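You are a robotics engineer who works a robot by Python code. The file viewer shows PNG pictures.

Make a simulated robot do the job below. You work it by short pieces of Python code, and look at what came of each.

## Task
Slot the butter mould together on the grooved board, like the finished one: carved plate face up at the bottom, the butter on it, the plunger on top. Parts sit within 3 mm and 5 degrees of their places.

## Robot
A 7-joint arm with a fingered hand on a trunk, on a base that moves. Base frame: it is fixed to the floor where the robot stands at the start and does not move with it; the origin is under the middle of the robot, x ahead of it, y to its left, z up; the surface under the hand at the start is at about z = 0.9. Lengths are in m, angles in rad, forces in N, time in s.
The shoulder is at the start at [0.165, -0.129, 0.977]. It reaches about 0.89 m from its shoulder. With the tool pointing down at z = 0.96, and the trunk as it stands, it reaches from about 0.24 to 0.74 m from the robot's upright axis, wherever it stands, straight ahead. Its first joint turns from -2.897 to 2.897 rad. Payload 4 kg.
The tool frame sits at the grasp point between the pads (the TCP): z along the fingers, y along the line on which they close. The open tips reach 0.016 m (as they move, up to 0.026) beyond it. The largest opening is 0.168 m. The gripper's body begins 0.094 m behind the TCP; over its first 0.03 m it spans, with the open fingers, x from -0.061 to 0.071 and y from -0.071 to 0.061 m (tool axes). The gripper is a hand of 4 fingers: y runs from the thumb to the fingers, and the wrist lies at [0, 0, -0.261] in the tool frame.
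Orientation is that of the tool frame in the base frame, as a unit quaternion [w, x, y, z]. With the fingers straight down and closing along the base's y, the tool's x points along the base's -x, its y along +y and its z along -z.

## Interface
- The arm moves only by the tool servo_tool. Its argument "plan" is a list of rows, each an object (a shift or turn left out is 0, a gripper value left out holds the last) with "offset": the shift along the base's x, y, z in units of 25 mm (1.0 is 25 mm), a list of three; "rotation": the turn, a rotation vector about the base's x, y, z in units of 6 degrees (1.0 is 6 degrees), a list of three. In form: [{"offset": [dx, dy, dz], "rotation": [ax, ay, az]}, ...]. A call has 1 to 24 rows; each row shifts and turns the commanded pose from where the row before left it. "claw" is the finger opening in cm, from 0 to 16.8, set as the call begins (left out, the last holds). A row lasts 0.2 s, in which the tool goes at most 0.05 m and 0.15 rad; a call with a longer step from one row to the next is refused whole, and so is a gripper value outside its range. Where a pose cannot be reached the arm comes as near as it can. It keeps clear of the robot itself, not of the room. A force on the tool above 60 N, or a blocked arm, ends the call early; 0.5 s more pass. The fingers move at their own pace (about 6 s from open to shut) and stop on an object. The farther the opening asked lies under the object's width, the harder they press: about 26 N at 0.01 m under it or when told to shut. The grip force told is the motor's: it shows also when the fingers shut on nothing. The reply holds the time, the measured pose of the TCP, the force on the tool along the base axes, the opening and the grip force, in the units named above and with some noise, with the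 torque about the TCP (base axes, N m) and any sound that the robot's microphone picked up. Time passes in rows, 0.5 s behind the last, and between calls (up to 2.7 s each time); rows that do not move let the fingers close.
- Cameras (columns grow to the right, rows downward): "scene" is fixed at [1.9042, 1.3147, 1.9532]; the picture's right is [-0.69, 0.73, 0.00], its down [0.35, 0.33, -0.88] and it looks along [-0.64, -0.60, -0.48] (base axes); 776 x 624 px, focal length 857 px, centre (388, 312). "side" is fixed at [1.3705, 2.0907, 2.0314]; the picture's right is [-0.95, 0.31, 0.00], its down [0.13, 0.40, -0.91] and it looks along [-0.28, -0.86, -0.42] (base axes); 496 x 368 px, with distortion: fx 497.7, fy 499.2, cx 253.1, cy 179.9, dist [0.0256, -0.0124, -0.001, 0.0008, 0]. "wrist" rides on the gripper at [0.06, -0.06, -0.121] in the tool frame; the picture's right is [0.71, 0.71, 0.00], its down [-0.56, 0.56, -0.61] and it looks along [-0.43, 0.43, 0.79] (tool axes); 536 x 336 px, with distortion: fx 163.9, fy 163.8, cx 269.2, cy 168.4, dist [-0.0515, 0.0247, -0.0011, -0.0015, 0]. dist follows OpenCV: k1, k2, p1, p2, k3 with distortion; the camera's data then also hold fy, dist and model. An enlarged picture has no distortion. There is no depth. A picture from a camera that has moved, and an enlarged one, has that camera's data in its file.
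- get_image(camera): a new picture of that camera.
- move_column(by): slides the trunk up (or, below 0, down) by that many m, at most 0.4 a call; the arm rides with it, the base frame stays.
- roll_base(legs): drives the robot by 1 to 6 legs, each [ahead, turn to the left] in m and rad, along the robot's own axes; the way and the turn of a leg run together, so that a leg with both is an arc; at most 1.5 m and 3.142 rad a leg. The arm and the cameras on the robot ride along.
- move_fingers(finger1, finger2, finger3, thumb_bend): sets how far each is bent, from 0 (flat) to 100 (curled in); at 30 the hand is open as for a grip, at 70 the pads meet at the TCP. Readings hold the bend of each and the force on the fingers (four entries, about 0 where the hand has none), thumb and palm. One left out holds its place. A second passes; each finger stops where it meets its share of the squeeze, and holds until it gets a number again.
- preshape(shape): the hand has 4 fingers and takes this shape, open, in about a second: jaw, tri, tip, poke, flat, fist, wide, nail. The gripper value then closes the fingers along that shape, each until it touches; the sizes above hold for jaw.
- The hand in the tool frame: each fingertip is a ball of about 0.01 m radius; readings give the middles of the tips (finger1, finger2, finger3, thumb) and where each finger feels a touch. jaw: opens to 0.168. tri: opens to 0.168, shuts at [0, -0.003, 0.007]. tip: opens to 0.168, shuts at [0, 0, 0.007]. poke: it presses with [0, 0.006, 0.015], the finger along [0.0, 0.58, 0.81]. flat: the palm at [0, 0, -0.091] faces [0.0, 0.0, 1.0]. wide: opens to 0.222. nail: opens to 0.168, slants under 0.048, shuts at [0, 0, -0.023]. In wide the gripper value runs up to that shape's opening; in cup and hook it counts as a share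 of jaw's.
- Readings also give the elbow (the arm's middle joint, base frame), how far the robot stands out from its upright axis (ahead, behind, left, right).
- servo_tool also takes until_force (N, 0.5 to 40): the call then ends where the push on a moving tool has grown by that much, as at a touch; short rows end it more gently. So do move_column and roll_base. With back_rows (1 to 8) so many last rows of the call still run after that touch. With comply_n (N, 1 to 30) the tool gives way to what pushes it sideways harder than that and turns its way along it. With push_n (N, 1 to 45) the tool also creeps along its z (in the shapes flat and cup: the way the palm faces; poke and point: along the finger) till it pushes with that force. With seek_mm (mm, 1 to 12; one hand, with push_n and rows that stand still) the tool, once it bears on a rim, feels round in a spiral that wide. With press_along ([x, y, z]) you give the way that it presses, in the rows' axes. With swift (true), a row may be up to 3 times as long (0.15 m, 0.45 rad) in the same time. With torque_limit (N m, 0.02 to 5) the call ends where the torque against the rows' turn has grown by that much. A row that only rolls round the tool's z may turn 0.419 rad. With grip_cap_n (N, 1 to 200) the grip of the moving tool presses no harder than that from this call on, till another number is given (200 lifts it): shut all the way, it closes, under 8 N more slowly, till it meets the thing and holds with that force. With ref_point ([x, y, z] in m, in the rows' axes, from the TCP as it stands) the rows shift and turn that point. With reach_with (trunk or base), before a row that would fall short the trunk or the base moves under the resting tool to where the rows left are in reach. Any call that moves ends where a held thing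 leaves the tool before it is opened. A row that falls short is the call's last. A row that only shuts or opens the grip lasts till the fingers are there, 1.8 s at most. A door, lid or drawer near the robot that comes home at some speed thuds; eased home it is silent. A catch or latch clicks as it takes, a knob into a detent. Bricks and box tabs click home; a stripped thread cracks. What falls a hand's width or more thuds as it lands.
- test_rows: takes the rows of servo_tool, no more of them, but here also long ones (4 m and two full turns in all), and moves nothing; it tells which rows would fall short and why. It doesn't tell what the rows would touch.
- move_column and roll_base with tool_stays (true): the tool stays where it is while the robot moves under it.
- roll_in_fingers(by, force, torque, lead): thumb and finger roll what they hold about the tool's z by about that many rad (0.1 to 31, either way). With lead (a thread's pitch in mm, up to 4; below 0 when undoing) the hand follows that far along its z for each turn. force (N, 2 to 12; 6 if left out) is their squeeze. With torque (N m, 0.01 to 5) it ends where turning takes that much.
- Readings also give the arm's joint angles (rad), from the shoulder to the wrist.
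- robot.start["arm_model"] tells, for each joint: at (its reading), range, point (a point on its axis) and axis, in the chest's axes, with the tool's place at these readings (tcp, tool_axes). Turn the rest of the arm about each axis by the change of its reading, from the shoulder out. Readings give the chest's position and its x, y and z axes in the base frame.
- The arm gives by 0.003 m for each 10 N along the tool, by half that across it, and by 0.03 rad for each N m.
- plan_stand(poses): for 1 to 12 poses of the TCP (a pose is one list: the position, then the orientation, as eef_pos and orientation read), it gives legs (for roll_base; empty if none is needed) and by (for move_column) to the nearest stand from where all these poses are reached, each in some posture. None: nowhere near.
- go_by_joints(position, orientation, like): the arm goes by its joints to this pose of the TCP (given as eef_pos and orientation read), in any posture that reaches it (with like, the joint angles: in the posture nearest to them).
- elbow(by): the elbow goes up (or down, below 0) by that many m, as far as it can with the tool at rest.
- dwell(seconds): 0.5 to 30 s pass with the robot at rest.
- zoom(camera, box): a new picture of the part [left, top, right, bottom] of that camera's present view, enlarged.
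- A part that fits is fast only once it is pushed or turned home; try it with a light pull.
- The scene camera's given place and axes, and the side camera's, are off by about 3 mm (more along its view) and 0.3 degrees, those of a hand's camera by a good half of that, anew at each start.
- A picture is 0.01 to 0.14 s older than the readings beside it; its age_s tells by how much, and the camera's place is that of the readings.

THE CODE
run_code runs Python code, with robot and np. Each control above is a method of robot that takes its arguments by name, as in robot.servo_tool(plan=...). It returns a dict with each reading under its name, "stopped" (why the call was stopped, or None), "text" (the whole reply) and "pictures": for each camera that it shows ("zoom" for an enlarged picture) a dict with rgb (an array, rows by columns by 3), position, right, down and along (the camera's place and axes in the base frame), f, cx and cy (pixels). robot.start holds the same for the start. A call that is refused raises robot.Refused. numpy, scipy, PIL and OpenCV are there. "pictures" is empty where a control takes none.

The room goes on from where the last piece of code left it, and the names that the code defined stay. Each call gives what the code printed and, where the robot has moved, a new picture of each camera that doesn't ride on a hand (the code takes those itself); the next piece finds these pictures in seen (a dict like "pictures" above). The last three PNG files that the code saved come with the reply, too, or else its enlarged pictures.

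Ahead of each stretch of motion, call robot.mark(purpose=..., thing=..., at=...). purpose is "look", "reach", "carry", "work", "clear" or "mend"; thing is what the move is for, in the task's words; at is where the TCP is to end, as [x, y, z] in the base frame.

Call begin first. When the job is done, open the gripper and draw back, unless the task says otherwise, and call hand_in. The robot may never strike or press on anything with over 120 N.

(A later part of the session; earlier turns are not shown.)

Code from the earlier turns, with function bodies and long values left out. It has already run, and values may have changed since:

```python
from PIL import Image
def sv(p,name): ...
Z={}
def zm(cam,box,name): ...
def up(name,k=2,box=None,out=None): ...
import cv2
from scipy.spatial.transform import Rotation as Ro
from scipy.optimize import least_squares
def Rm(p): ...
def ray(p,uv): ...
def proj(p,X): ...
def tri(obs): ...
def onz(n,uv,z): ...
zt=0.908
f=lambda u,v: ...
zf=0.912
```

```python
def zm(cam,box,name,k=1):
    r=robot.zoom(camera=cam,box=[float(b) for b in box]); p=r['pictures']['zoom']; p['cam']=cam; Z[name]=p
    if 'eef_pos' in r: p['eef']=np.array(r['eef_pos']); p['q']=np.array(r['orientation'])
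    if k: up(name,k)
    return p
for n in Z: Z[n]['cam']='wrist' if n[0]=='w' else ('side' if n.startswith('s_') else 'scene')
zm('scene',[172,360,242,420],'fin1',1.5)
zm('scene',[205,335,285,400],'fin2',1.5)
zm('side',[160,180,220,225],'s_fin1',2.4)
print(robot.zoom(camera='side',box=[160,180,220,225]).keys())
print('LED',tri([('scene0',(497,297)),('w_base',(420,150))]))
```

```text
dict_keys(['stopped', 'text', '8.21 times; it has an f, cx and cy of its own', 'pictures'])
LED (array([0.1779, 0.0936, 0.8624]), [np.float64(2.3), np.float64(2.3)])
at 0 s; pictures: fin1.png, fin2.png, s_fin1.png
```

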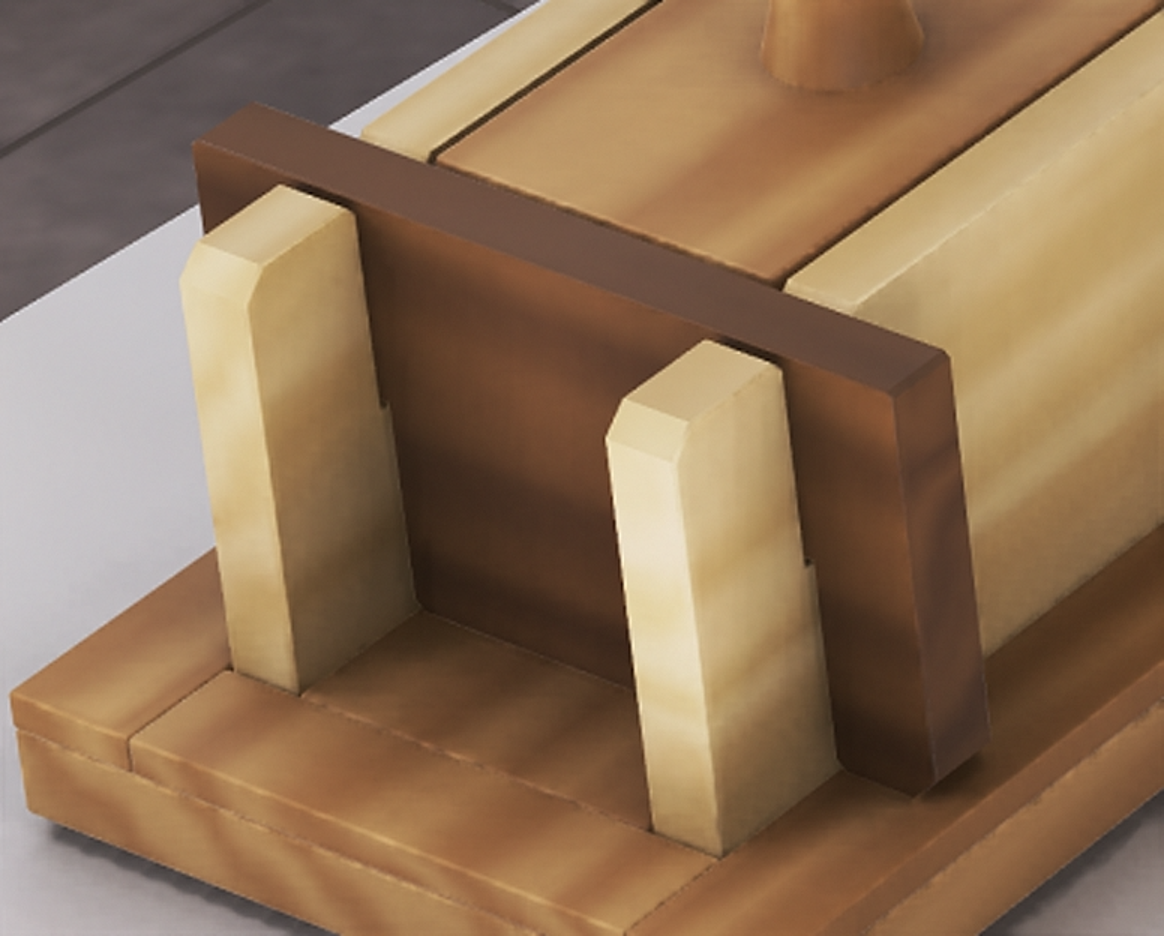

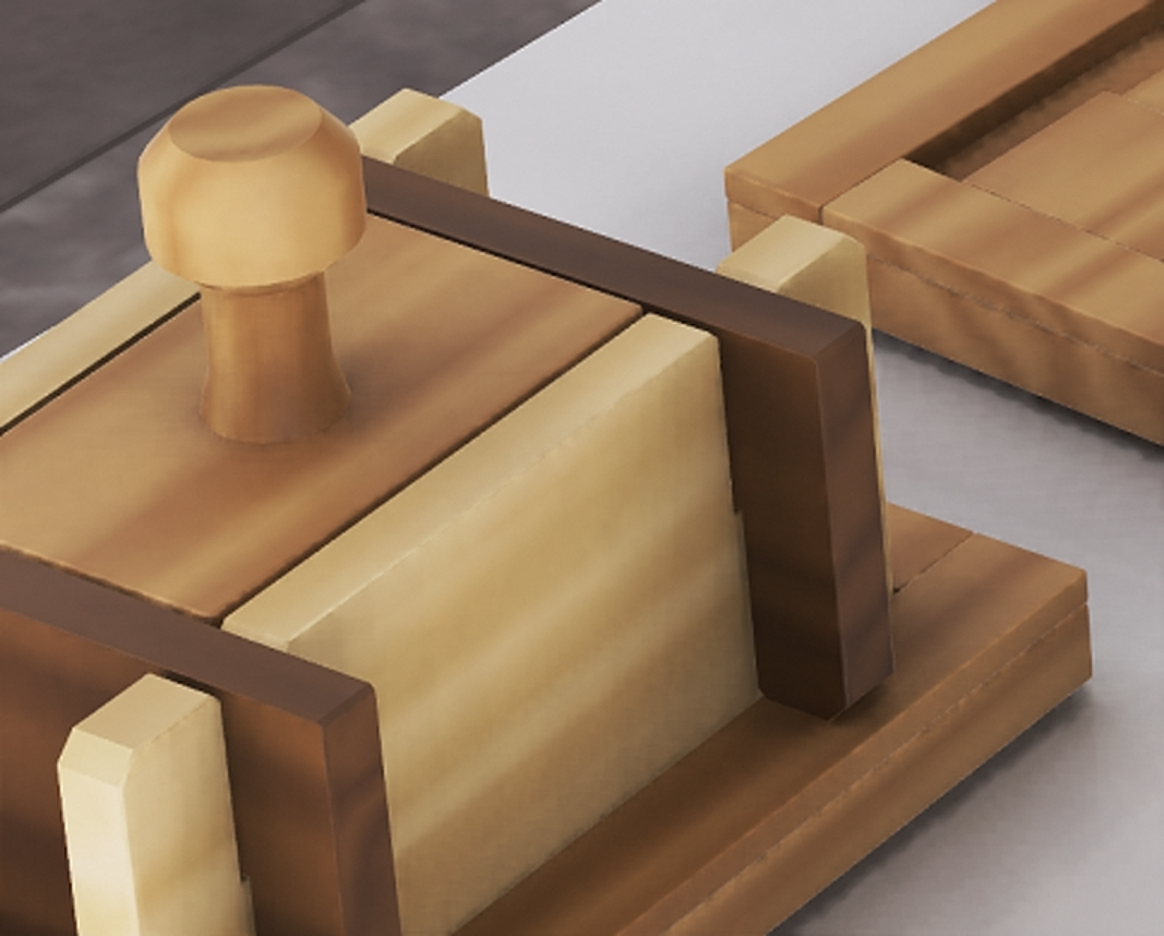

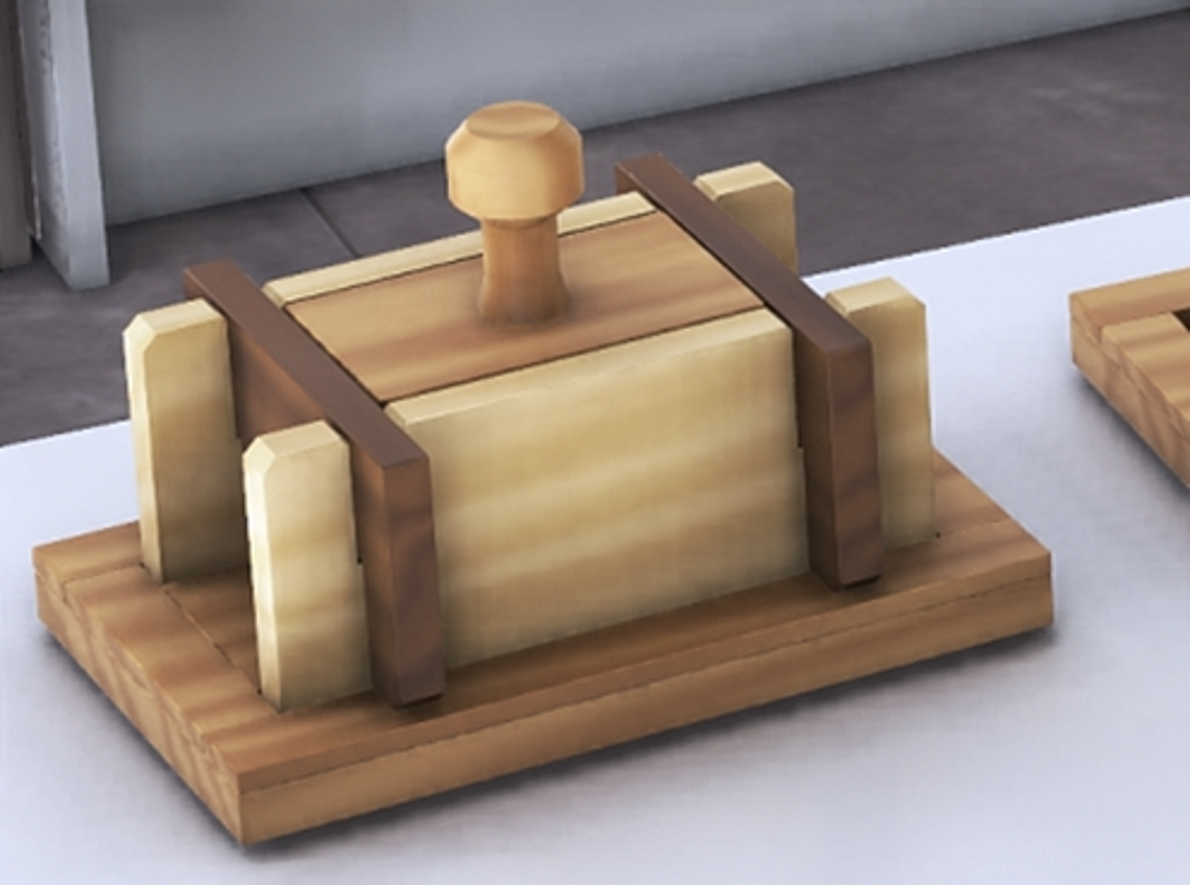

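```python
P=dict(Bx=.756,By=-.045,Ba=.14,zb=.928,BL=.104,BW=.064,BT=.02,GL=.086,Gi=.030,Go=.043,GD=.007,RL=.051,RD=.003,
 Fx=1.02,Fy=.003,Fa=.24,SL=.085,T=.006,SH=.07,SC=.0565,SW=.007,DL=.061,DH=.063,DC=.0367,zf=.912,
 L1x=.757,L1y=.203,L1a=.475,L2x=.697,L2y=.325,L2a=.475,D1x=.728,D1y=.262,D1a=.475,D2x=.664,D2y=.386,D2a=.475,
 Cx=.518,Cy=.301,Ca=.475,CL=.0495,CW=.0295,CH=.01,Ux=.5566,Uy=.218,Ua=.475,UL=.048,UW=.028,UH=.042,
 Px=.603,Py=.14,Pa=.475,PL=.0495,PW=.0295,PH=.012,KH=.06)
for c in ('scene','side','wrist'):
    for i in range(6): P[c+str(i)]=0.
def cproj(P,p,X):
    c=p['cam']; e=np.array([P[c+str(i)] for i in range(6)])
    if p.get('id') is not None and p['id']+'_0' in P: e=e+np.array([P[p['id']+'_'+str(i)] for i in range(6)])
    if 'R' not in p: p['R']=Rm(p)
    q=Ro.from_rotvec(e[3:]).apply((np.atleast_2d(X)-p['position'])@p['R'].T-e[:3])
    return np.c_[p['cx']+p['f']*q[:,0]/q[:,2],p['cy']+p['f']*q[:,1]/q[:,2]]
def W(P,o,l):
    a=P[o+'a'];z=P['zb'] if o in 'BF' else P['zf']
    return np.array([P[o+'x']+np.cos(a)*l[0]-np.sin(a)*l[1],P[o+'y']+np.sin(a)*l[0]+np.cos(a)*l[1],z+l[2]])
OB=[]
def add(im,k,o,s):
    for t in s.split(';'):
        e,uv=t.split(':');OB.append((im,o,compile('('+e.strip()+')','','eval'),np.array(eval(uv))/k,e))
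add('board',1,'B','-BL,-BW,0:435,128;-BL,BW,0:698,222;BL,BW,0:336,465;BL,-BW,0:64,356;-BL,BW,-BT:698,267;BL,BW,-BT:337,511;-GL,-Go,0:446,162;-GL,-Gi,0:471,172;GL,-Go,0:143,350;GL,-Gi,0:169,361;-GL,Gi,0:596,217;-GL,Go,0:623,226;GL,Gi,0:298,412;GL,Go,0:326,423;-RL,-Gi,0:412,210;-RL,Gi,0:537,256;RL,-Gi,0:235,320;RL,Gi,0:362,370;-RL,Gi,-RD:537,262;-GL,Gi,-GD:596,232')
add('w0_board',2,'B','-BL,-BW,0:433,110;-BL,BW,0:796,308;BL,BW,0:502,611;-BL,-BW,-BT:448,77;-BL,BW,-BT:797,272;-GL,-Go,0:471,188;-GL,-Gi,0:506,208;-GL,Gi,0:675,298;-GL,Go,0:709,316;-RL,-Gi,0:457,279;-RL,Gi,0:622,360;RL,-Gi,0:334,446;GL,-Gi,0:298,497')
add('s_fin',1,'B','-BL,BW,0:446,162;-BL,-BW,0:400,120;BL,BW,0:284,199;BL,-BW,0:244,154')
add('fin',1,'F','BL,-BW,0:104,438;BL,BW,0:353,534;-BL,BW,0:675,284;BL,BW,-BT:356,574')
add('fin1',1.5,'F','SC+T,-DL,DH:192,140;SC-T,-DL,DH:252,102;SC+T,DL,DH:893,396;SC-T,DL,DH:948,355;SL,DC+T,0:722,857;SL,DC-T,0:651,830;SL,-DC+T,0:300,695;SL,-DC-T,0:233,670')
add('fin2',1.5,'F','-SC+T,DL,DH:816,360;-SC-T,DL,DH:862,325;-BL,BW,0:1086,571;-BL,BW,-GD:1087,602;-BL,BW,-BT:1091,677')
add('s_fin1',2.4,'F','SC+T,-DL,DH:183,269;SC-T,-DL,DH:229,258;SC+T,DL,DH:383,467;SC-T,DL,DH:428,456;-SC+T,DL,DH:830,351;-SC-T,DL,DH:872,341;-SC+T,-DL,DH:615,163;-SC-T,-DL,DH:658,153;BL,BW,0:239,774;BL,BW,-BT:244,846;-BL,BW,0:1051,552;BL,-BW,0:32,549')
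add('t1',1.5,'L1','SL,-T,0:257,858;SL,T,0:314,867;-SL,T,0:555,425;SL-.004,-T,SH:258,541;SL-.004,T,SH:316,546;-SL+.004,-T,SH:495,127;-SL+.004,T,SH:549,134')
add('t2',1.5,'L2','SL,-T,0:243,860;SL,T,0:302,870;-SL,T,0:498,412;SL-.004,-T,SH:253,538;SL-.004,T,SH:315,545;-SL+.004,-T,SH:449,113;-SL+.004,T,SH:504,119')
add('t1',1.5,'D1','DL,-T,DH:612,567;DL,T,DH:671,574;-DL,-T,DH:776,250;-DL,T,DH:830,257;DL,-T,.003:612,830')
add('t2',1.5,'D2','DL,-T,DH:640,569;DL,T,DH:701,575;-DL,-T,DH:767,240;-DL,T,DH:825,247;DL,-T,.003:629,838')
add('t2',1.5,'C','CL,-CW,CH:653,291;CL,CW,CH:935,333;-CL,-CW,CH:747,59;-CL,CW,CH:1016,96;CL,CW,0:932,376;CL,-CW,0:651,334')
add('s_tray',1,'C','CL,-CW,CH:331,192;CL,CW,CH:376,212;-CL,-CW,CH:394,157;-CL,CW,CH:439,177')
add('t3',1.5,'U','UL,-UW,UH:407,451;-UL,-UW,UH:502,264;-UL,UW,UH:719,293;UL,-UW,0:405,603;-UL,UW,0:715,441')
add('t3',1.5,'P','-PL,PW,PH:368,352;-PL,PW,0:369,392;0,0,KH:206,260')
add('w0_tray',2,'P','-PL,PW,PH:652,232;-PL,-PW,PH:480,189;PL,-PW,PH:357,392;-PL,-PW,0:475,166;0,0,KH:524,438')
add('s_tray',1,'P','0,0,KH:252,82')
sig={'scene':(.003,.003,.005,.005,.005,.005),'side':(.003,.003,.005,.005,.005,.005),'wrist':(.0017,.0017,.0025,.003,.003,.003)}
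def solve(P,free,resf):
    def F(x):
        Q=dict(P);Q.update(zip(free,x));return resf(Q)
    s=least_squares(F,[P[k] for k in free],loss='soft_l1',x_scale=.001)
    Q=dict(P);Q.update(zip(free,s.x))
    return Q,dict(zip(free,np.sqrt(np.diag(np.linalg.pinv(s.jac.T@s.jac)))))
def prior(Q): return np.array([Q[c+str(i)]/sig[c][i] for c in sig for i in range(6)])
def rpts(Q):
    return np.concatenate([(cproj(Q,Z[im],W(Q,o,eval(e,{},Q)))[0]-uv)/.8 for im,o,e,uv,_ in OB]+[prior(Q)])
free=[k for k in P if k!='SW']
P,sd=solve(P,free,rpts)
print({k:(round(float(P[k]),4),round(float(sd[k]),4)) for k in free})
r=rpts(P)[:2*len(OB)].reshape(-1,2)*.8
print([(o[0],o[1],o[4],x.round(1)) for o,x in zip(OB,r) if np.linalg.norm(x)>1.5])
```

```text
{'Bx': (0.7604, 0.002), 'By': (-0.0444, 0.002), 'Ba': (0.1401, 0.002), 'zb': (0.9249, 0.0024), 'BL': (0.1044, 0.0003), 'BW': (0.0645, 0.0002), 'BT': (0.0193, 0.0002), 'GL': (0.0854, 0.0002), 'Gi': (0.0305, 0.0001), 'Go': (0.0434, 0.0002), 'GD': (0.0059, 0.0003), 'RL': (0.05, 0.0002), 'RD': (0.0027, 0.0004), 'Fx': (1.027, 0.0021), 'Fy': (0.0015, 0.002), 'Fa': (0.2234, 0.002), 'SL': (0.0848, 0.0002), 'T': (0.0058, 0.0), 'SH': (0.0712, 0.0003), 'SC': (0.0564, 0.0002), 'DL': (0.0605, 0.0002), 'DH': (0.0658, 0.0002), 'DC': (0.0368, 0.0002), 'zf': (0.9077, 0.0024), 'L1x': (0.7635, 0.0019), 'L1y': (0.2055, 0.002), 'L1a': (0.4739, 0.002), 'L2x': (0.7025, 0.0019), 'L2y': (0.3257, 0.002), 'L2a': (0.4721, 0.002), 'D1x': (0.7358, 0.0019), 'D1y': (0.2648, 0.002), 'D1a': (0.4725, 0.0027), 'D2x': (0.6722, 0.0019), 'D2y': (0.3887, 0.0021), 'D2a': (0.4727, 0.0025), 'Cx': (0.5237, 0.002), 'Cy': (0.3013, 0.0021), 'Ca': (0.4747, 0.0029), 'CL': (0.0493, 0.0003), 'CW': (0.0294, 0.0001), 'CH': (0.0105, 0.0003), 'Ux': (0.5635, 0.002), 'Uy': (0.2203, 0.0021), 'Ua':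 (0.4695, 0.0042), 'UL': (0.0472, 0.0003), 'UW': (0.0274, 0.0002), 'UH': (0.042, 0.0004), 'Px': (0.6059, 0.002), 'Py': (0.1417, 0.0021), 'Pa': (0.4726, 0.0061), 'PL': (0.049, 0.0004), 'PW': (0.0288, 0.0003), 'PH': (0.0115, 0.0004), 'KH': (0.06, 0.0005), 'scene0': (-0.0004, 0.0025), 'scene1': (-0.0028, 0.0027), 'scene2': (-0.0043, 0.0044), 'scene3': (0.0037, 0.001), 'scene4': (0.0015, 0.0013), 'scene5': (-0.003, 0.0012), 'side0': (-0.0002, 0.0027), 'side1': (0.0002, 0.0027), 'side2': (0.0026, 0.005), 'side3': (-0.004, 0.0013), 'side4': (0.0044, 0.0014), 'side5': (-0.0021, 0.0013), 'wrist0': (0.0003, 0.0017), 'wrist1': (-0.0002, 0.0017), 'wrist2': (0.0013, 0.0025), 'wrist3': (-0.0001, 0.0025), 'wrist4': (-0.0002, 0.0022), 'wrist5': (0.0005, 0.0022)}
[('s_fin', 'B', 'BL,BW,0', array([ 1.6, -1.6])), ('fin', 'F', 'BL,-BW,0', array([0.2, 1.5])), ('fin', 'F', 'BL,BW,0', array([-2.2,  1.3])), ('fin1', 'F', 'SC+T,-DL,DH', array([0.1, 2.2])), ('fin1', 'F', 'SL,DC-T,0', array([1.9, 0. ])), ('s_fin1', 'F', '-SC+T,DL,DH', array([-1.2,  1.2])), ('t1', 'L1', '-SL,T,0', array([-0.1, -3.6])), ('t1', 'L1', 'SL-.004,-T,SH', array([-0.2, -1.7])), ('t2', 'L2', '-SL,T,0', array([-0. , -3.4])), ('t1', 'D1', 'DL,-T,DH', array([ 0.3, -1.7])), ('t1', 'D1', 'DL,-T,.003', array([-0.1,  4.3])), ('t2', 'D2', 'DL,-T,DH', array([ 0.4, -2.2])), ('t2', 'D2', 'DL,-T,.003', array([-0.7,  2. ]))]
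at 0 s; pictures: none, as the robot has not moved
```

```python
zm('side',[234,200,274,238],'s_L1',2.4)
zm('side',[256,212,306,250],'s_L2',2.4)
zm('scene',[420,375,475,417],'c_L2',1.5)
```

```text
at 0 s; pictures: s_L1.png, s_L2.png, c_L2.png
```

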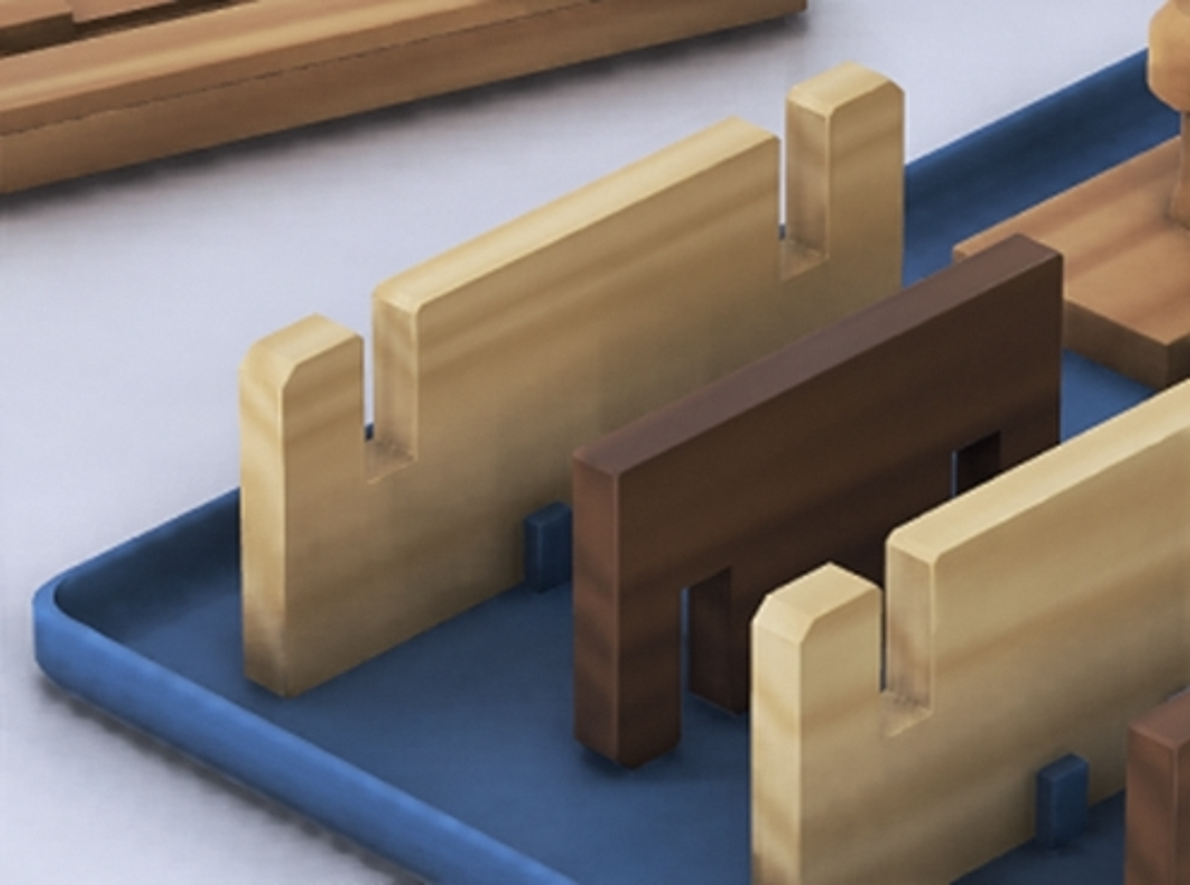

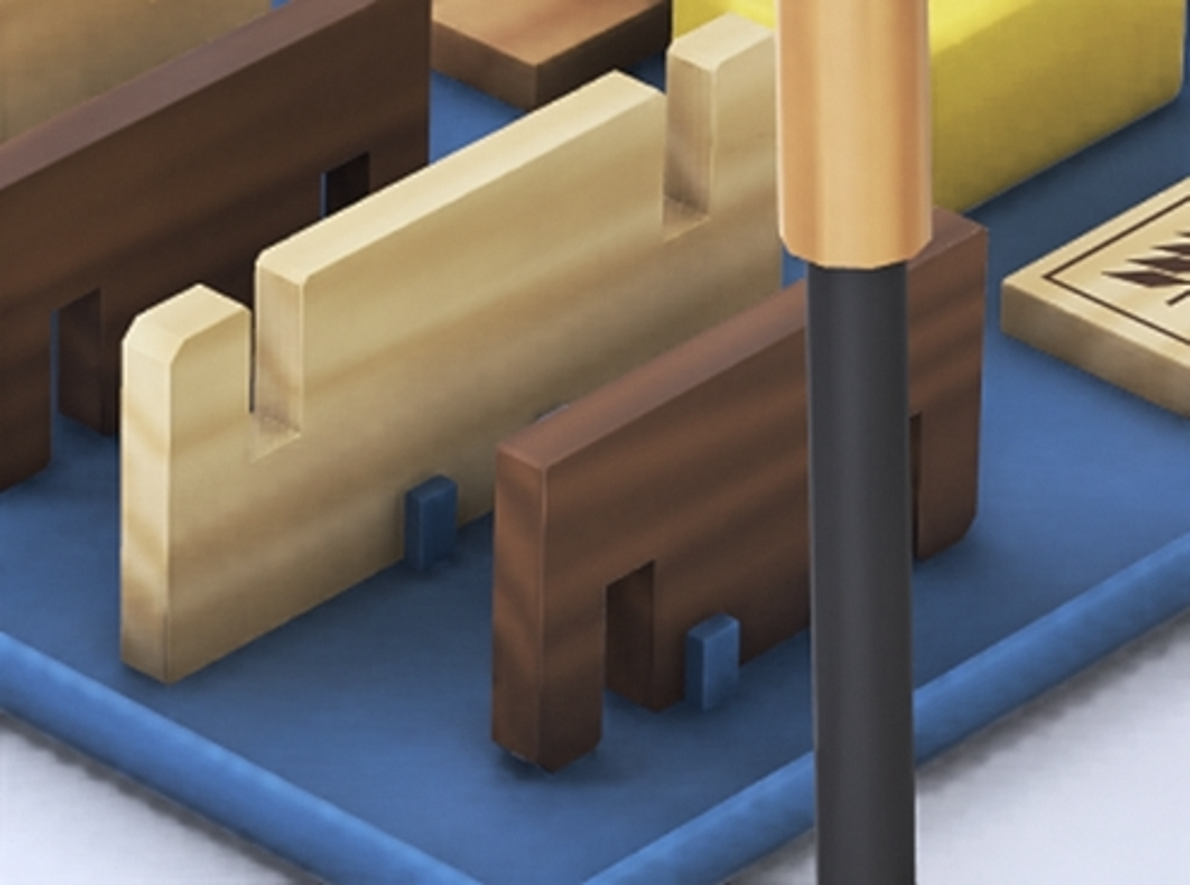

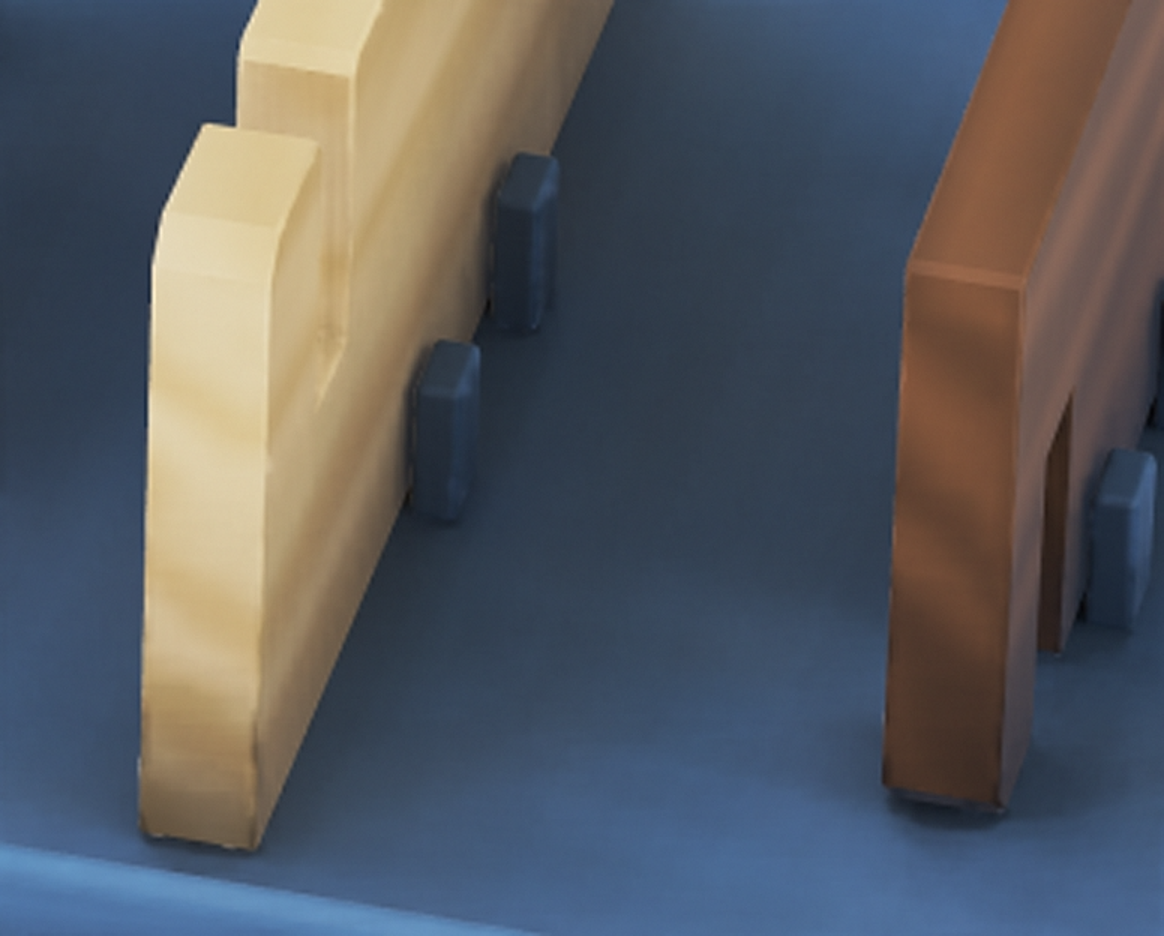

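```python
from scipy.ndimage import map_coordinates, gaussian_filter1d
for o in ['B','L1','L2','D1','D2','C','U','P']:
    P[o+'z']=0.;P[o+'r']=0.;P[o+'p']=0.
P.update(SD=.038,DD=.034,DW=.0066,SW=.0068,DT=.0058)
OBJ=['B','L1','L2','D1','D2','C','U','P']
def pose(P,o):
    return Ro.from_euler('ZYX',[P[o+'a'],P[o+'p'],P[o+'r']]).as_matrix(),np.array([P[o+'x'],P[o+'y'],P[o+'z']+(P['zb'] if o=='B' else P['zf'])])
def boxedges(L,Wd,z0,z1,bottom=True):
    c=[(L,Wd),(-L,Wd),(-L,-Wd),(L,-Wd)];E=[]
    for i in range(4):
        a,b=c[i],c[(i+1)%4];E+=[[a+(z1,),b+(z1,)],[a+(z0,),a+(z1,)]]
        if bottom:E+=[[a+(z0,),b+(z0,)]]
    return E
def shape(P,o):
    g=P.__getitem__;k=o[0]
    if k=='B':
        BL,BW,BT,GL,Gi,Go,RL,RD,GD=map(g,'BL BW BT GL Gi Go RL RD GD'.split())
        E=boxedges(BL,BW,-BT,0,False)
        for s in (1,-1):
            E+=[[(-GL,s*Go,0),(GL,s*Go,0)],[(s*RL,-Gi,0),(s*RL,Gi,0)],[(-RL,s*Gi,-RD),(RL,s*Gi,-RD)],[(s*RL,-Gi,-RD),(s*RL,Gi,-RD)]]
            for t in (1,-1):E+=[[(t*GL,s*Gi,0),(t*GL,s*Go,0)],[(t*RL,s*Gi,0),(t*GL,s*Gi,0)]]
        B=[[(-BL,-BW,-BT),(BL,BW,-GD)],[(-BL,Go,-BT),(BL,BW,0)],[(-BL,-BW,-BT),(BL,-Go,0)],[(GL,-BW,-BT),(BL,BW,0)],[(-BL,-BW,-BT),(-GL,BW,0)],[(RL,-Gi,-BT),(BL,Gi,0)],[(-BL,-Gi,-BT),(-RL,Gi,0)]]
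    elif k in 'LD':
        if k=='L':
            L,T,H,C,w,D=map(g,'SL T SH SC SW SD'.split());c=.004;m=.002
            seg=[((0,0),(L,0)),((L,0),(L,H-c)),((L-c,H),(C+w+m,H)),((C+w,H-m),(C+w,D)),((C-w,H-m),(C-w,D)),((C+w,D),(C-w,D)),((C-w-m,H),(0,H))]
            B=[[(-L,-T,0),(L,T,D)]];X=[(L,0)]
        else:
            L,T,H,C,w,D=map(g,'DL DT DH DC DW DD'.split());c=.004;m=.002
            seg=[((0,H),(L-.001,H)),((L,H-.001),(L,c)),((L-c,0),(C+w+m,0)),((C+w,m),(C+w,D)),((C-w,m),(C-w,D)),((C+w,D),(C-w,D)),((C-w-m,0),(0,0))]
            B=[[(-L,-T,D),(L,T,H)]];X=[]
        B+=[[(-L,-T,0),(-C-w,T,H)],[(-C+w,-T,0),(C-w,T,H)],[(C+w,-T,0),(L,T,H)]]
        E=[[(s*a[0],t*T,a[1]),(s*b[0],t*T,b[1])] for a,b in seg for s in (1,-1) for t in (1,-1)]+[[(s*a[0],-T,a[1]),(s*a[0],T,a[1])] for a in X for s in (1,-1)]
    else:
        L,Wd,H=g(k+'L'),g(k+'W'),g(k+'H');E=boxedges(L,Wd,0,H);B=[[(-L,-Wd,0),(L,Wd,H)]]
        if k=='P':B+=[[(-.011,-.011,0),(.011,.011,.05)],[(-.016,-.016,.038),(.016,.016,.06)]]
    return np.array(E,float),np.array(B,float)
def Rq(q): return Ro.from_quat([q[1],q[2],q[3],q[0]]).as_matrix()
def handballs(st):
    R=Rq(st['orientation']);t=np.array(st['eef_pos']);S=[]
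    for tip,d in zip(st['fingertips'],[(1,0),(0,1),(-1,0),(0,-1)]):
        b=np.array([.045*d[0],.045*d[1],-.095])
        for s in np.linspace(0,1,12):S.append(np.r_[R@(np.array(tip)*(1-s)+b*s)+t,.0135 if s<.3 else .019])
    S.append(np.r_[R@[0,0,-.135]+t,.055]);return np.array(S)
def visible(P,p,X):
    o=np.array(p['position']);ok=np.ones(len(X),bool)
    for ob in OBJ:
        R,t=pose(P,ob);a=(X-t)@R;d=(o-X)@R;d[np.abs(d)<1e-9]=1e-9
        for lo,hi in shape(P,ob)[1]:
            t1=(lo+.0001-a)/d;t2=(hi-.0001-a)/d
            tn=np.minimum(t1,t2).max(1);tf=np.maximum(t1,t2).min(1);ok&=~((tn<tf)&(tf>0))
    d=o-X;L=np.linalg.norm(d,axis=1);d=d/L[:,None]
    for s in handballs(p.get('st',robot.start)):
        w=s[:3]-X;l=np.clip((w*d).sum(1),0,L);ok&=np.linalg.norm(w-l[:,None]*d,axis=1)>s[3]
    return ok
def detect(P,im,objs,wmm,minw=2.5,thr=3.0):
    p=Z[im];I=p['rgb'].astype(float);h,wd=I.shape[:2];out=[]
    for o in objs:
        R,t=pose(P,o);E=shape(P,o)[0]@R.T+t;S=[]
        for i,(a,b) in enumerate(E):
            L=np.linalg.norm(b-a);n=max(1,int(L/.007));m=.001/L
            e=np.linspace(m,1-m,n+1);S+=[(i,e[j],e[j+1]) for j in range(n)]
        S=np.array(S);ii=S[:,0].astype(int);A=E[ii,0]+S[:,1:2]*(E[ii,1]-E[ii,0]);B=E[ii,0]+S[:,2:3]*(E[ii,1]-E[ii,0])
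        dep=(A-p['position'])@np.array(p['along'])
        ok=visible(P,p,A)&visible(P,p,B)&(dep>.02);ua=cproj(P,p,A);ub=cproj(P,p,B)
        for j in np.where(ok)[0]:
            d=ub[j]-ua[j];L=np.linalg.norm(d);sc=p['f']/dep[j]/1000;w=max(minw,wmm*sc)
            if L<3 or min(*ua[j],*ub[j])<w+3 or max(ua[j,0],ub[j,0])>wd-w-3 or max(ua[j,1],ub[j,1])>h-w-3:continue
            n=np.array([-d[1],d[0]])/L;k=np.arange(-int(2*w)-6,int(2*w)+7)*.5
            G=ua[j]+np.linspace(0,1,int(L)+2)[:,None,None]*d+k[None,:,None]*n-.5
            pr=np.stack([map_coordinates(I[:,:,c],[G[...,1],G[...,0]],order=1).mean(0) for c in range(3)],1)
            gr=np.linalg.norm(gaussian_filter1d(pr,1.6,axis=0,order=1),axis=1)*2
            c=[q for q in range(5,len(k)-5) if gr[q]>=gr[q-1] and gr[q]>gr[q+1] and gr[q]>thr]
            if not c:continue
            q=max(c,key=lambda q:gr[q]*np.exp(-.5*(k[q]/w)**2*2))
            if max(pr[q-5,0]-pr[q-5,2],pr[q+5,0]-pr[q+5,2])<4:continue
            off=k[q]+.25*(gr[q-1]-gr[q+1])/(gr[q-1]-2*gr[q]+gr[q+1])
            s=np.sqrt(.3**2+(.15*sc)**2+(3/gr[q])**2)*(3 if o=='U' else 1)
            out.append((OBJ.index(o),ii[j],(S[j,1]+S[j,2])/2,*((ua[j]+ub[j])/2+off*n),*n,s,sc))
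    return np.array(out).reshape(-1,9)
def eres(Q,D):
    r=[];cache={}
    for im,d in D.items():
        if not len(d):continue
        X=np.zeros((len(d),3))
        for oi in np.unique(d[:,0]).astype(int):
            if oi not in cache:
                R,t=pose(Q,OBJ[oi]);cache[oi]=shape(Q,OBJ[oi])[0]@R.T+t
            m=d[:,0]==oi;E=cache[oi][d[m,1].astype(int)];X[m]=E[:,0]+d[m,2:3]*(E[:,1]-E[:,0])
        r.append(((cproj(Q,Z[im],X)-d[:,3:5])*d[:,5:7]).sum(1)/d[:,7])
    return np.concatenate(r)
def solve(P,free,resf):
    def F(x):
        Q=dict(P);Q.update(zip(free,x));return resf(Q)
    s=least_squares(F,[P[k] for k in free],x_scale=.001,max_nfev=25)
    Q=dict(P);Q.update(zip(free,map(float,s.x)))
    return Q,dict(zip(free,np.sqrt(np.diag(np.linalg.pinv(s.jac.T@s.jac)))))
def rob(r,c=1.5): return np.sign(r)*c*np.sqrt(np.log1p((r/c)**2))
def draw(P,im,objs,D=None,k=2,out=None):
    p=Z[im];I=cv2.resize(p['rgb'],None,fx=k,fy=k,interpolation=cv2.INTER_CUBIC)
    for o in objs:
        R,t=pose(P,o);E=shape(P,o)[0]@R.T+t
        X=np.concatenate([a+np.linspace(0,1,max(3,int(np.linalg.norm(b-a)/.0015)))[:,None]*(b-a) for a,b in E])
        X=X[visible(P,p,X)&((X-p['position'])@np.array(p['along'])>.02)]
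        if len(X):
            for u in cproj(P,p,X)*k-.5:
                if np.abs(u).max()<5000:cv2.circle(I,tuple(int(round(x*8)) for x in u),7,(255,0,0),-1,cv2.LINE_AA,3)
    if D is not None and im in D:
        for u in D[im][:,3:5]*k-.5:cv2.circle(I,tuple(int(round(x*8)) for x in u),12,(0,255,0),-1,cv2.LINE_AA,3)
    Image.fromarray(I).save(out or im+'_o.png')
zm('side',[205,180,275,215],'s_board',0);zm('side',[270,195,335,240],'s_cup',0)
IM0={'board':['B'],'s_board':['B'],'w0_board':['B'],'w0_tray':['P','L1','D1'],'t1':OBJ[1:],'t2':OBJ[1:],'t3':['P','U','C'],'s_L1':['L1','D1'],'s_L2':['L2','D2'],'s_cup':['P','U','C']}
dims='BL BW GL Gi Go RL RD SL T SH SC SW SD DL DT DH DC DW DD CL CW CH UL UW UH PL PW PH zb zf'.split()
free0=dims+[o+c for o in OBJ for c in 'xya']+[c+str(i) for c in sig for i in range(6)]+['Fx','Fy','Fa']
P0=dict(P)
for w in (1.3,.8):
    D0={im:detect(P,im,ob,w) for im,ob in IM0.items()}
    P,sd=solve(P,free0,lambda Q:np.r_[rob(eres(Q,D0)),rob(rpts(Q)[:-18]*.5),prior(Q),[(Q[k]-P0[k])/.002 for k in dims[:-2]]])
print({k:round(P[k]*1000,2) for k in free0}); print({k:len(v) for k,v in D0.items()},np.median(np.abs(eres(P,D0))))
draw(P,'board',['B'],D0,1.5);draw(P,'s_L1',['L1','D1'],D0,2.4);draw(P,'t2',OBJ[1:],D0,1.5)
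```

```text
{'BL': 104.65, 'BW': 64.7, 'GL': 85.53, 'Gi': 30.47, 'Go': 43.42, 'RL': 50.15, 'RD': 2.92, 'SL': 84.59, 'T': 5.95, 'SH': 71.17, 'SC': 56.35, 'SW': 6.96, 'SD': 37.9, 'DL': 60.51, 'DT': 5.91, 'DH': 65.28, 'DC': 36.81, 'DW': 6.81, 'DD': 33.38, 'CL': 49.31, 'CW': 29.32, 'CH': 11.03, 'UL': 47.87, 'UW': 27.46, 'UH': 40.7, 'PL': 49.38, 'PW': 29.23, 'PH': 11.18, 'zb': 922.64, 'zf': 905.59, 'Bx': 760.83, 'By': -42.6, 'Ba': 142.27, 'L1x': 764.03, 'L1y': 207.22, 'L1a': 472.33, 'L2x': 702.82, 'L2y': 327.31, 'L2a': 472.68, 'D1x': 734.67, 'D1y': 265.15, 'D1a': 471.53, 'D2x': 671.07, 'D2y': 389.59, 'D2a': 472.26, 'Cx': 524.22, 'Cy': 303.25, 'Ca': 472.29, 'Ux': 563.41, 'Uy': 221.86, 'Ua': 476.39, 'Px': 606.15, 'Py': 143.34, 'Pa': 472.83, 'scene0': -1.23, 'scene1': -2.49, 'scene2': -5.39, 'scene3': 4.79, 'scene4': 0.58, 'scene5': -1.79, 'side0': -0.23, 'side1': -3.51, 'side2': 2.44, 'side3': -1.32, 'side4': 4.41, 'side5': -1.92, 'wrist0': 0.76, 'wrist1': -0.77, 'wrist2': 3.84, 'wrist3': -0.07, 'wrist4': -0.81, 'wrist5': 2.77, 'Fx': 1027.34, 'Fy': 2.68, 'Fa': 223.82}
{'board': 222, 's_board': 223, 'w0_board': 82, 'w0_tray': 81, 't1': 287, 't2': 320, 't3': 159, 's_L1': 155, 's_L2': 162, 's_cup': 133} 0.2011918073206633
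at 0 s; pictures: board_o.png, s_L1_o.png, t2_o.png
```

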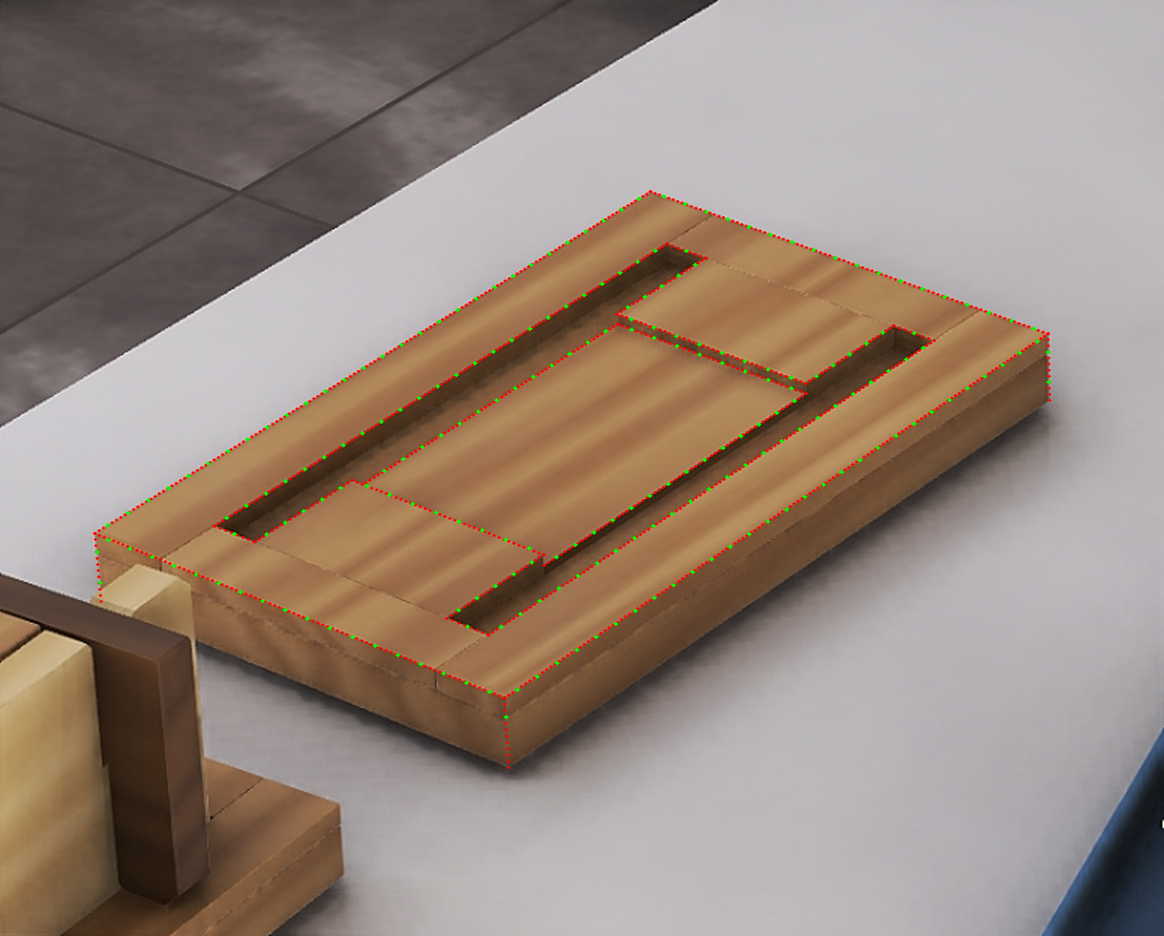

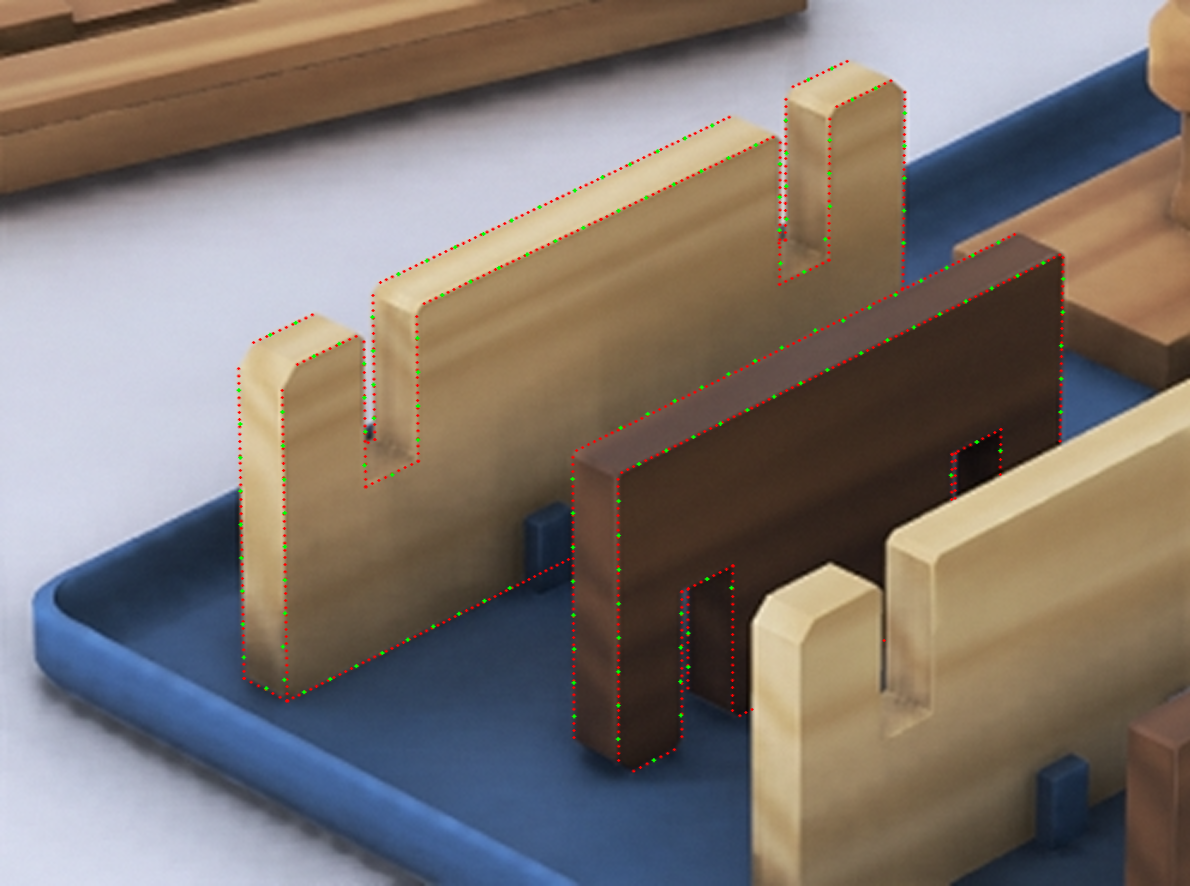

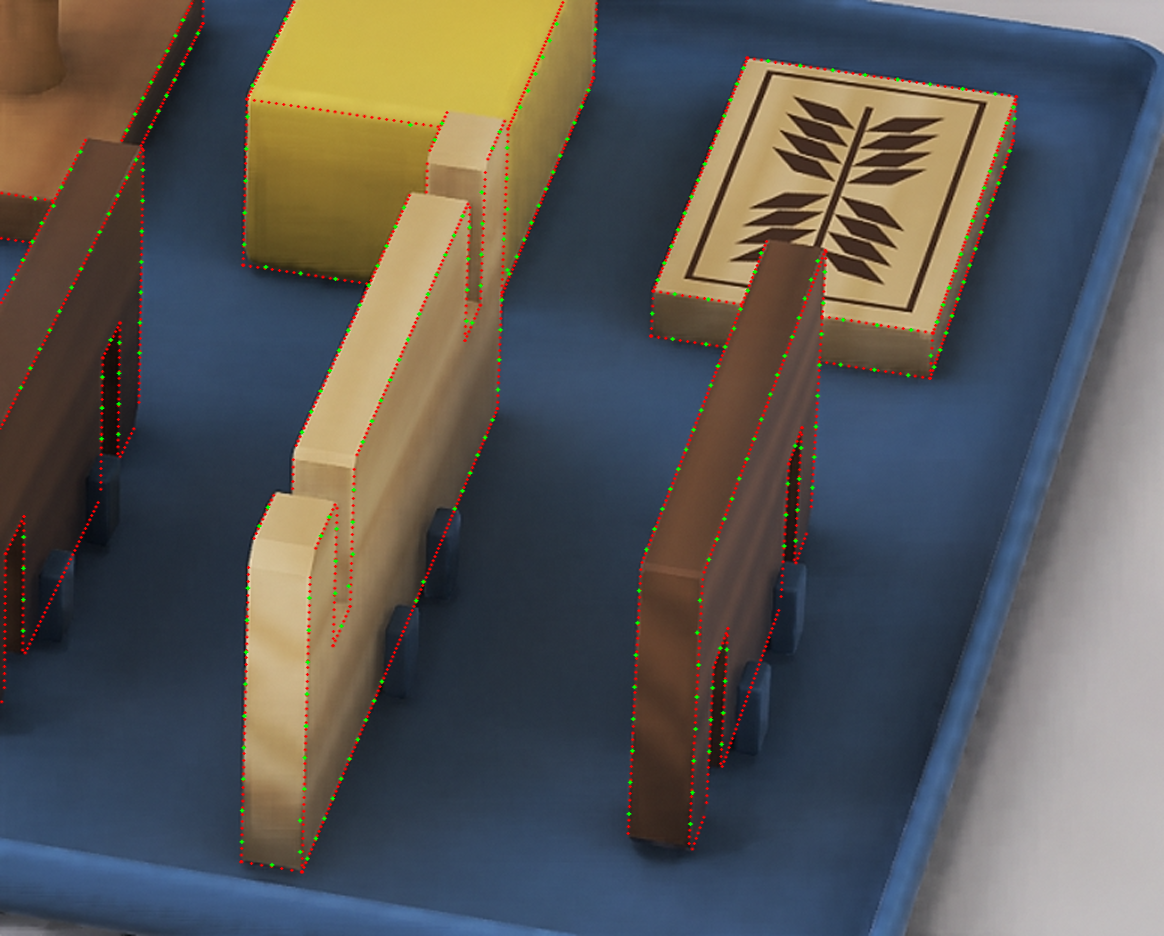

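```python
def cray(P,im,uv):
    p=Z[im];c=p['cam'];e=np.array([P[c+str(i)] for i in range(6)]);R=Rm(p)
    d=Ro.from_rotvec(e[3:]).inv().apply([(uv[0]-p['cx'])/p['f'],(uv[1]-p['cy'])/p['f'],1.]);d=R.T@d
    return p['position']+R.T@e[:3],d/np.linalg.norm(d)
def conz(im,uv,z,k=1):
    o,d=cray(P,im,np.array(uv)/k);return o+d*(z-o[2])/d[2]
def loc(o,X): R,t=pose(P,o);return ((X-t)@R)
for h in (.006,.009,.012): print(h,loc('C',conz('t2',(1008,500),P['zf']+h,1.5)).round(4),loc('C',conz('s_tray',(440,190),P['zf']+h)).round(4))
print('butter rel plate',loc('C',pose(P,'U')[1]),'plunger rel butter',loc('U',pose(P,'P')[1]))
print('table',conz('scene0',(350,274),.903),conz('scene0',(766,406),.903))
R0=np.diag([-1.,1,-1])
def Rt(psi): return Ro.from_rotvec([0,0,psi]).as_matrix()@R0
def qt(R): q=Ro.from_matrix(R).as_quat();return [float(q[3]),float(q[0]),float(q[1]),float(q[2])]
d45=np.pi/4
poses=[[P[o+'x'],P[o+'y'],1.08]+qt(Rt(.472+d45)) for o in ['L1','D2']]+[[.817,-.035,1.04]+qt(Rt(.142+d45+s*2*d45)) for s in (1,-1)]+[[.524,.303,.93]+qt(Rt(.472+d45))]
print(robot.plan_stand(poses=poses)['text'])
```

```text
0.006 [0.0991 0.054  0.006 ] [-0.036   0.0407  0.006 ]
0.009 [0.1037 0.0546 0.009 ] [-0.0317  0.0438  0.009 ]
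0.012 [0.1083 0.0553 0.012 ] [-0.0274  0.0469  0.012 ]
butter rel plate [-0.00213304 -0.09031007  0.        ] plunger rel butter [ 0.00197856 -0.08938171  0.        ]
table [ 0.42421211 -0.23322275  0.903     ] [0.26339309 0.8673562  0.903     ]
legs: None
by: None
at 0 s; pictures: scene, side
```

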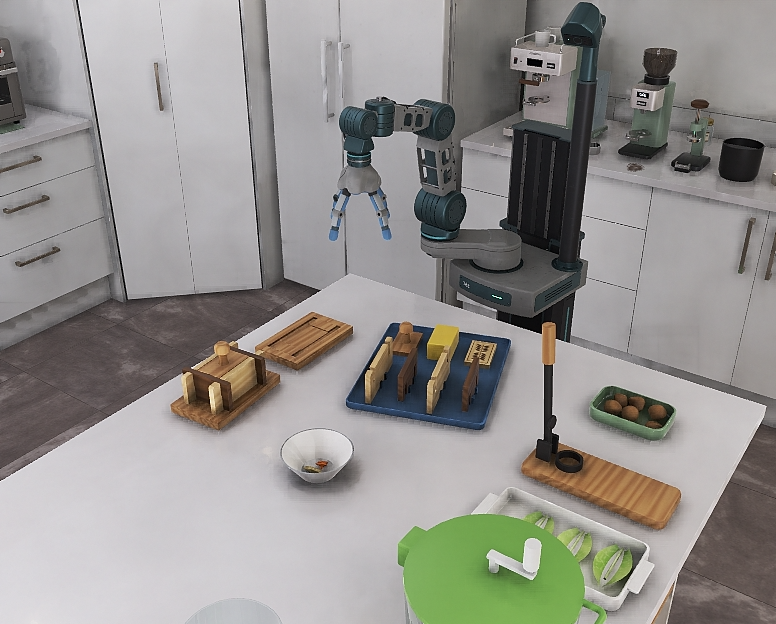

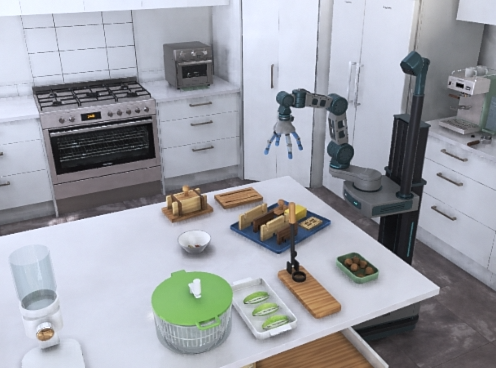

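```python
for q in poses: print(np.round(q,2),robot.plan_stand(poses=[q])['text'].replace('\n',' '))
print(robot.plan_stand(poses=[poses[i] for i in (0,1,3,4)])['text'])
p0=np.array(robot.start['eef_pos'])
for x,z in [(.68,1.06),(.70,1.06),(.72,1.02),(.70,1.02)]:
    print(x,z,robot.test_rows(plan=[dict(offset=list((np.array([x,-.12,z])-p0)/.025),rotation=[0,0,7.5])])['text'])
```

```text
[ 0.76  0.21  1.08  0.   -0.59  0.81  0.  ] legs: None by: None
[ 0.67  0.39  1.08  0.   -0.59  0.81  0.  ] legs: [[0.0, 1.447], [0.6047, 0.0], [0.0, -1.185]] by: 0.0
[ 0.82 -0.04  1.04  0.    0.95 -0.32  0.  ] legs: [[0.0, -0.785], [0.7425, 0.0], [0.0, 2.356]] by: 0.0
[ 0.82 -0.04  1.04  0.    0.32  0.95  0.  ] legs: [[0.0, -0.785], [0.7425, 0.0], [0.0, 2.356]] by: 0.0
[ 0.52  0.3   0.93  0.   -0.59  0.81  0.  ] legs: [[0.0, 0.785], [0.1061, 0.0], [0.0, -0.785]] by: 0.0
legs: None
by: None
0.68 1.06 every row is in reach
fingertips at the last pose, as now bent (base frame): [[0.614, -0.185, 1.053], [0.614, -0.054, 1.052], [0.745, -0.054, 1.053], [0.745, -0.185, 1.053]]
0.7 1.06 every row is in reach
fingertips at the last pose, as now bent (base frame): [[0.634, -0.185, 1.053], [0.634, -0.054, 1.052], [0.765, -0.054, 1.053], [0.765, -0.185, 1.053]]
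0.72 1.02 every row is in reach
fingertips at the last pose, as now bent (base frame): [[0.654, -0.185, 1.013], [0.654, -0.054, 1.012], [0.785, -0.054, 1.013], [0.785, -0.185, 1.013]]
0.7 1.02 every row is in reach
fingertips at the last pose, as now bent (base frame): [[0.634, -0.185, 1.013], [0.634, -0.054, 1.012], [0.765, -0.054, 1.013], [0.765, -0.185, 1.013]]
at 0 s; pictures: scene, side
```

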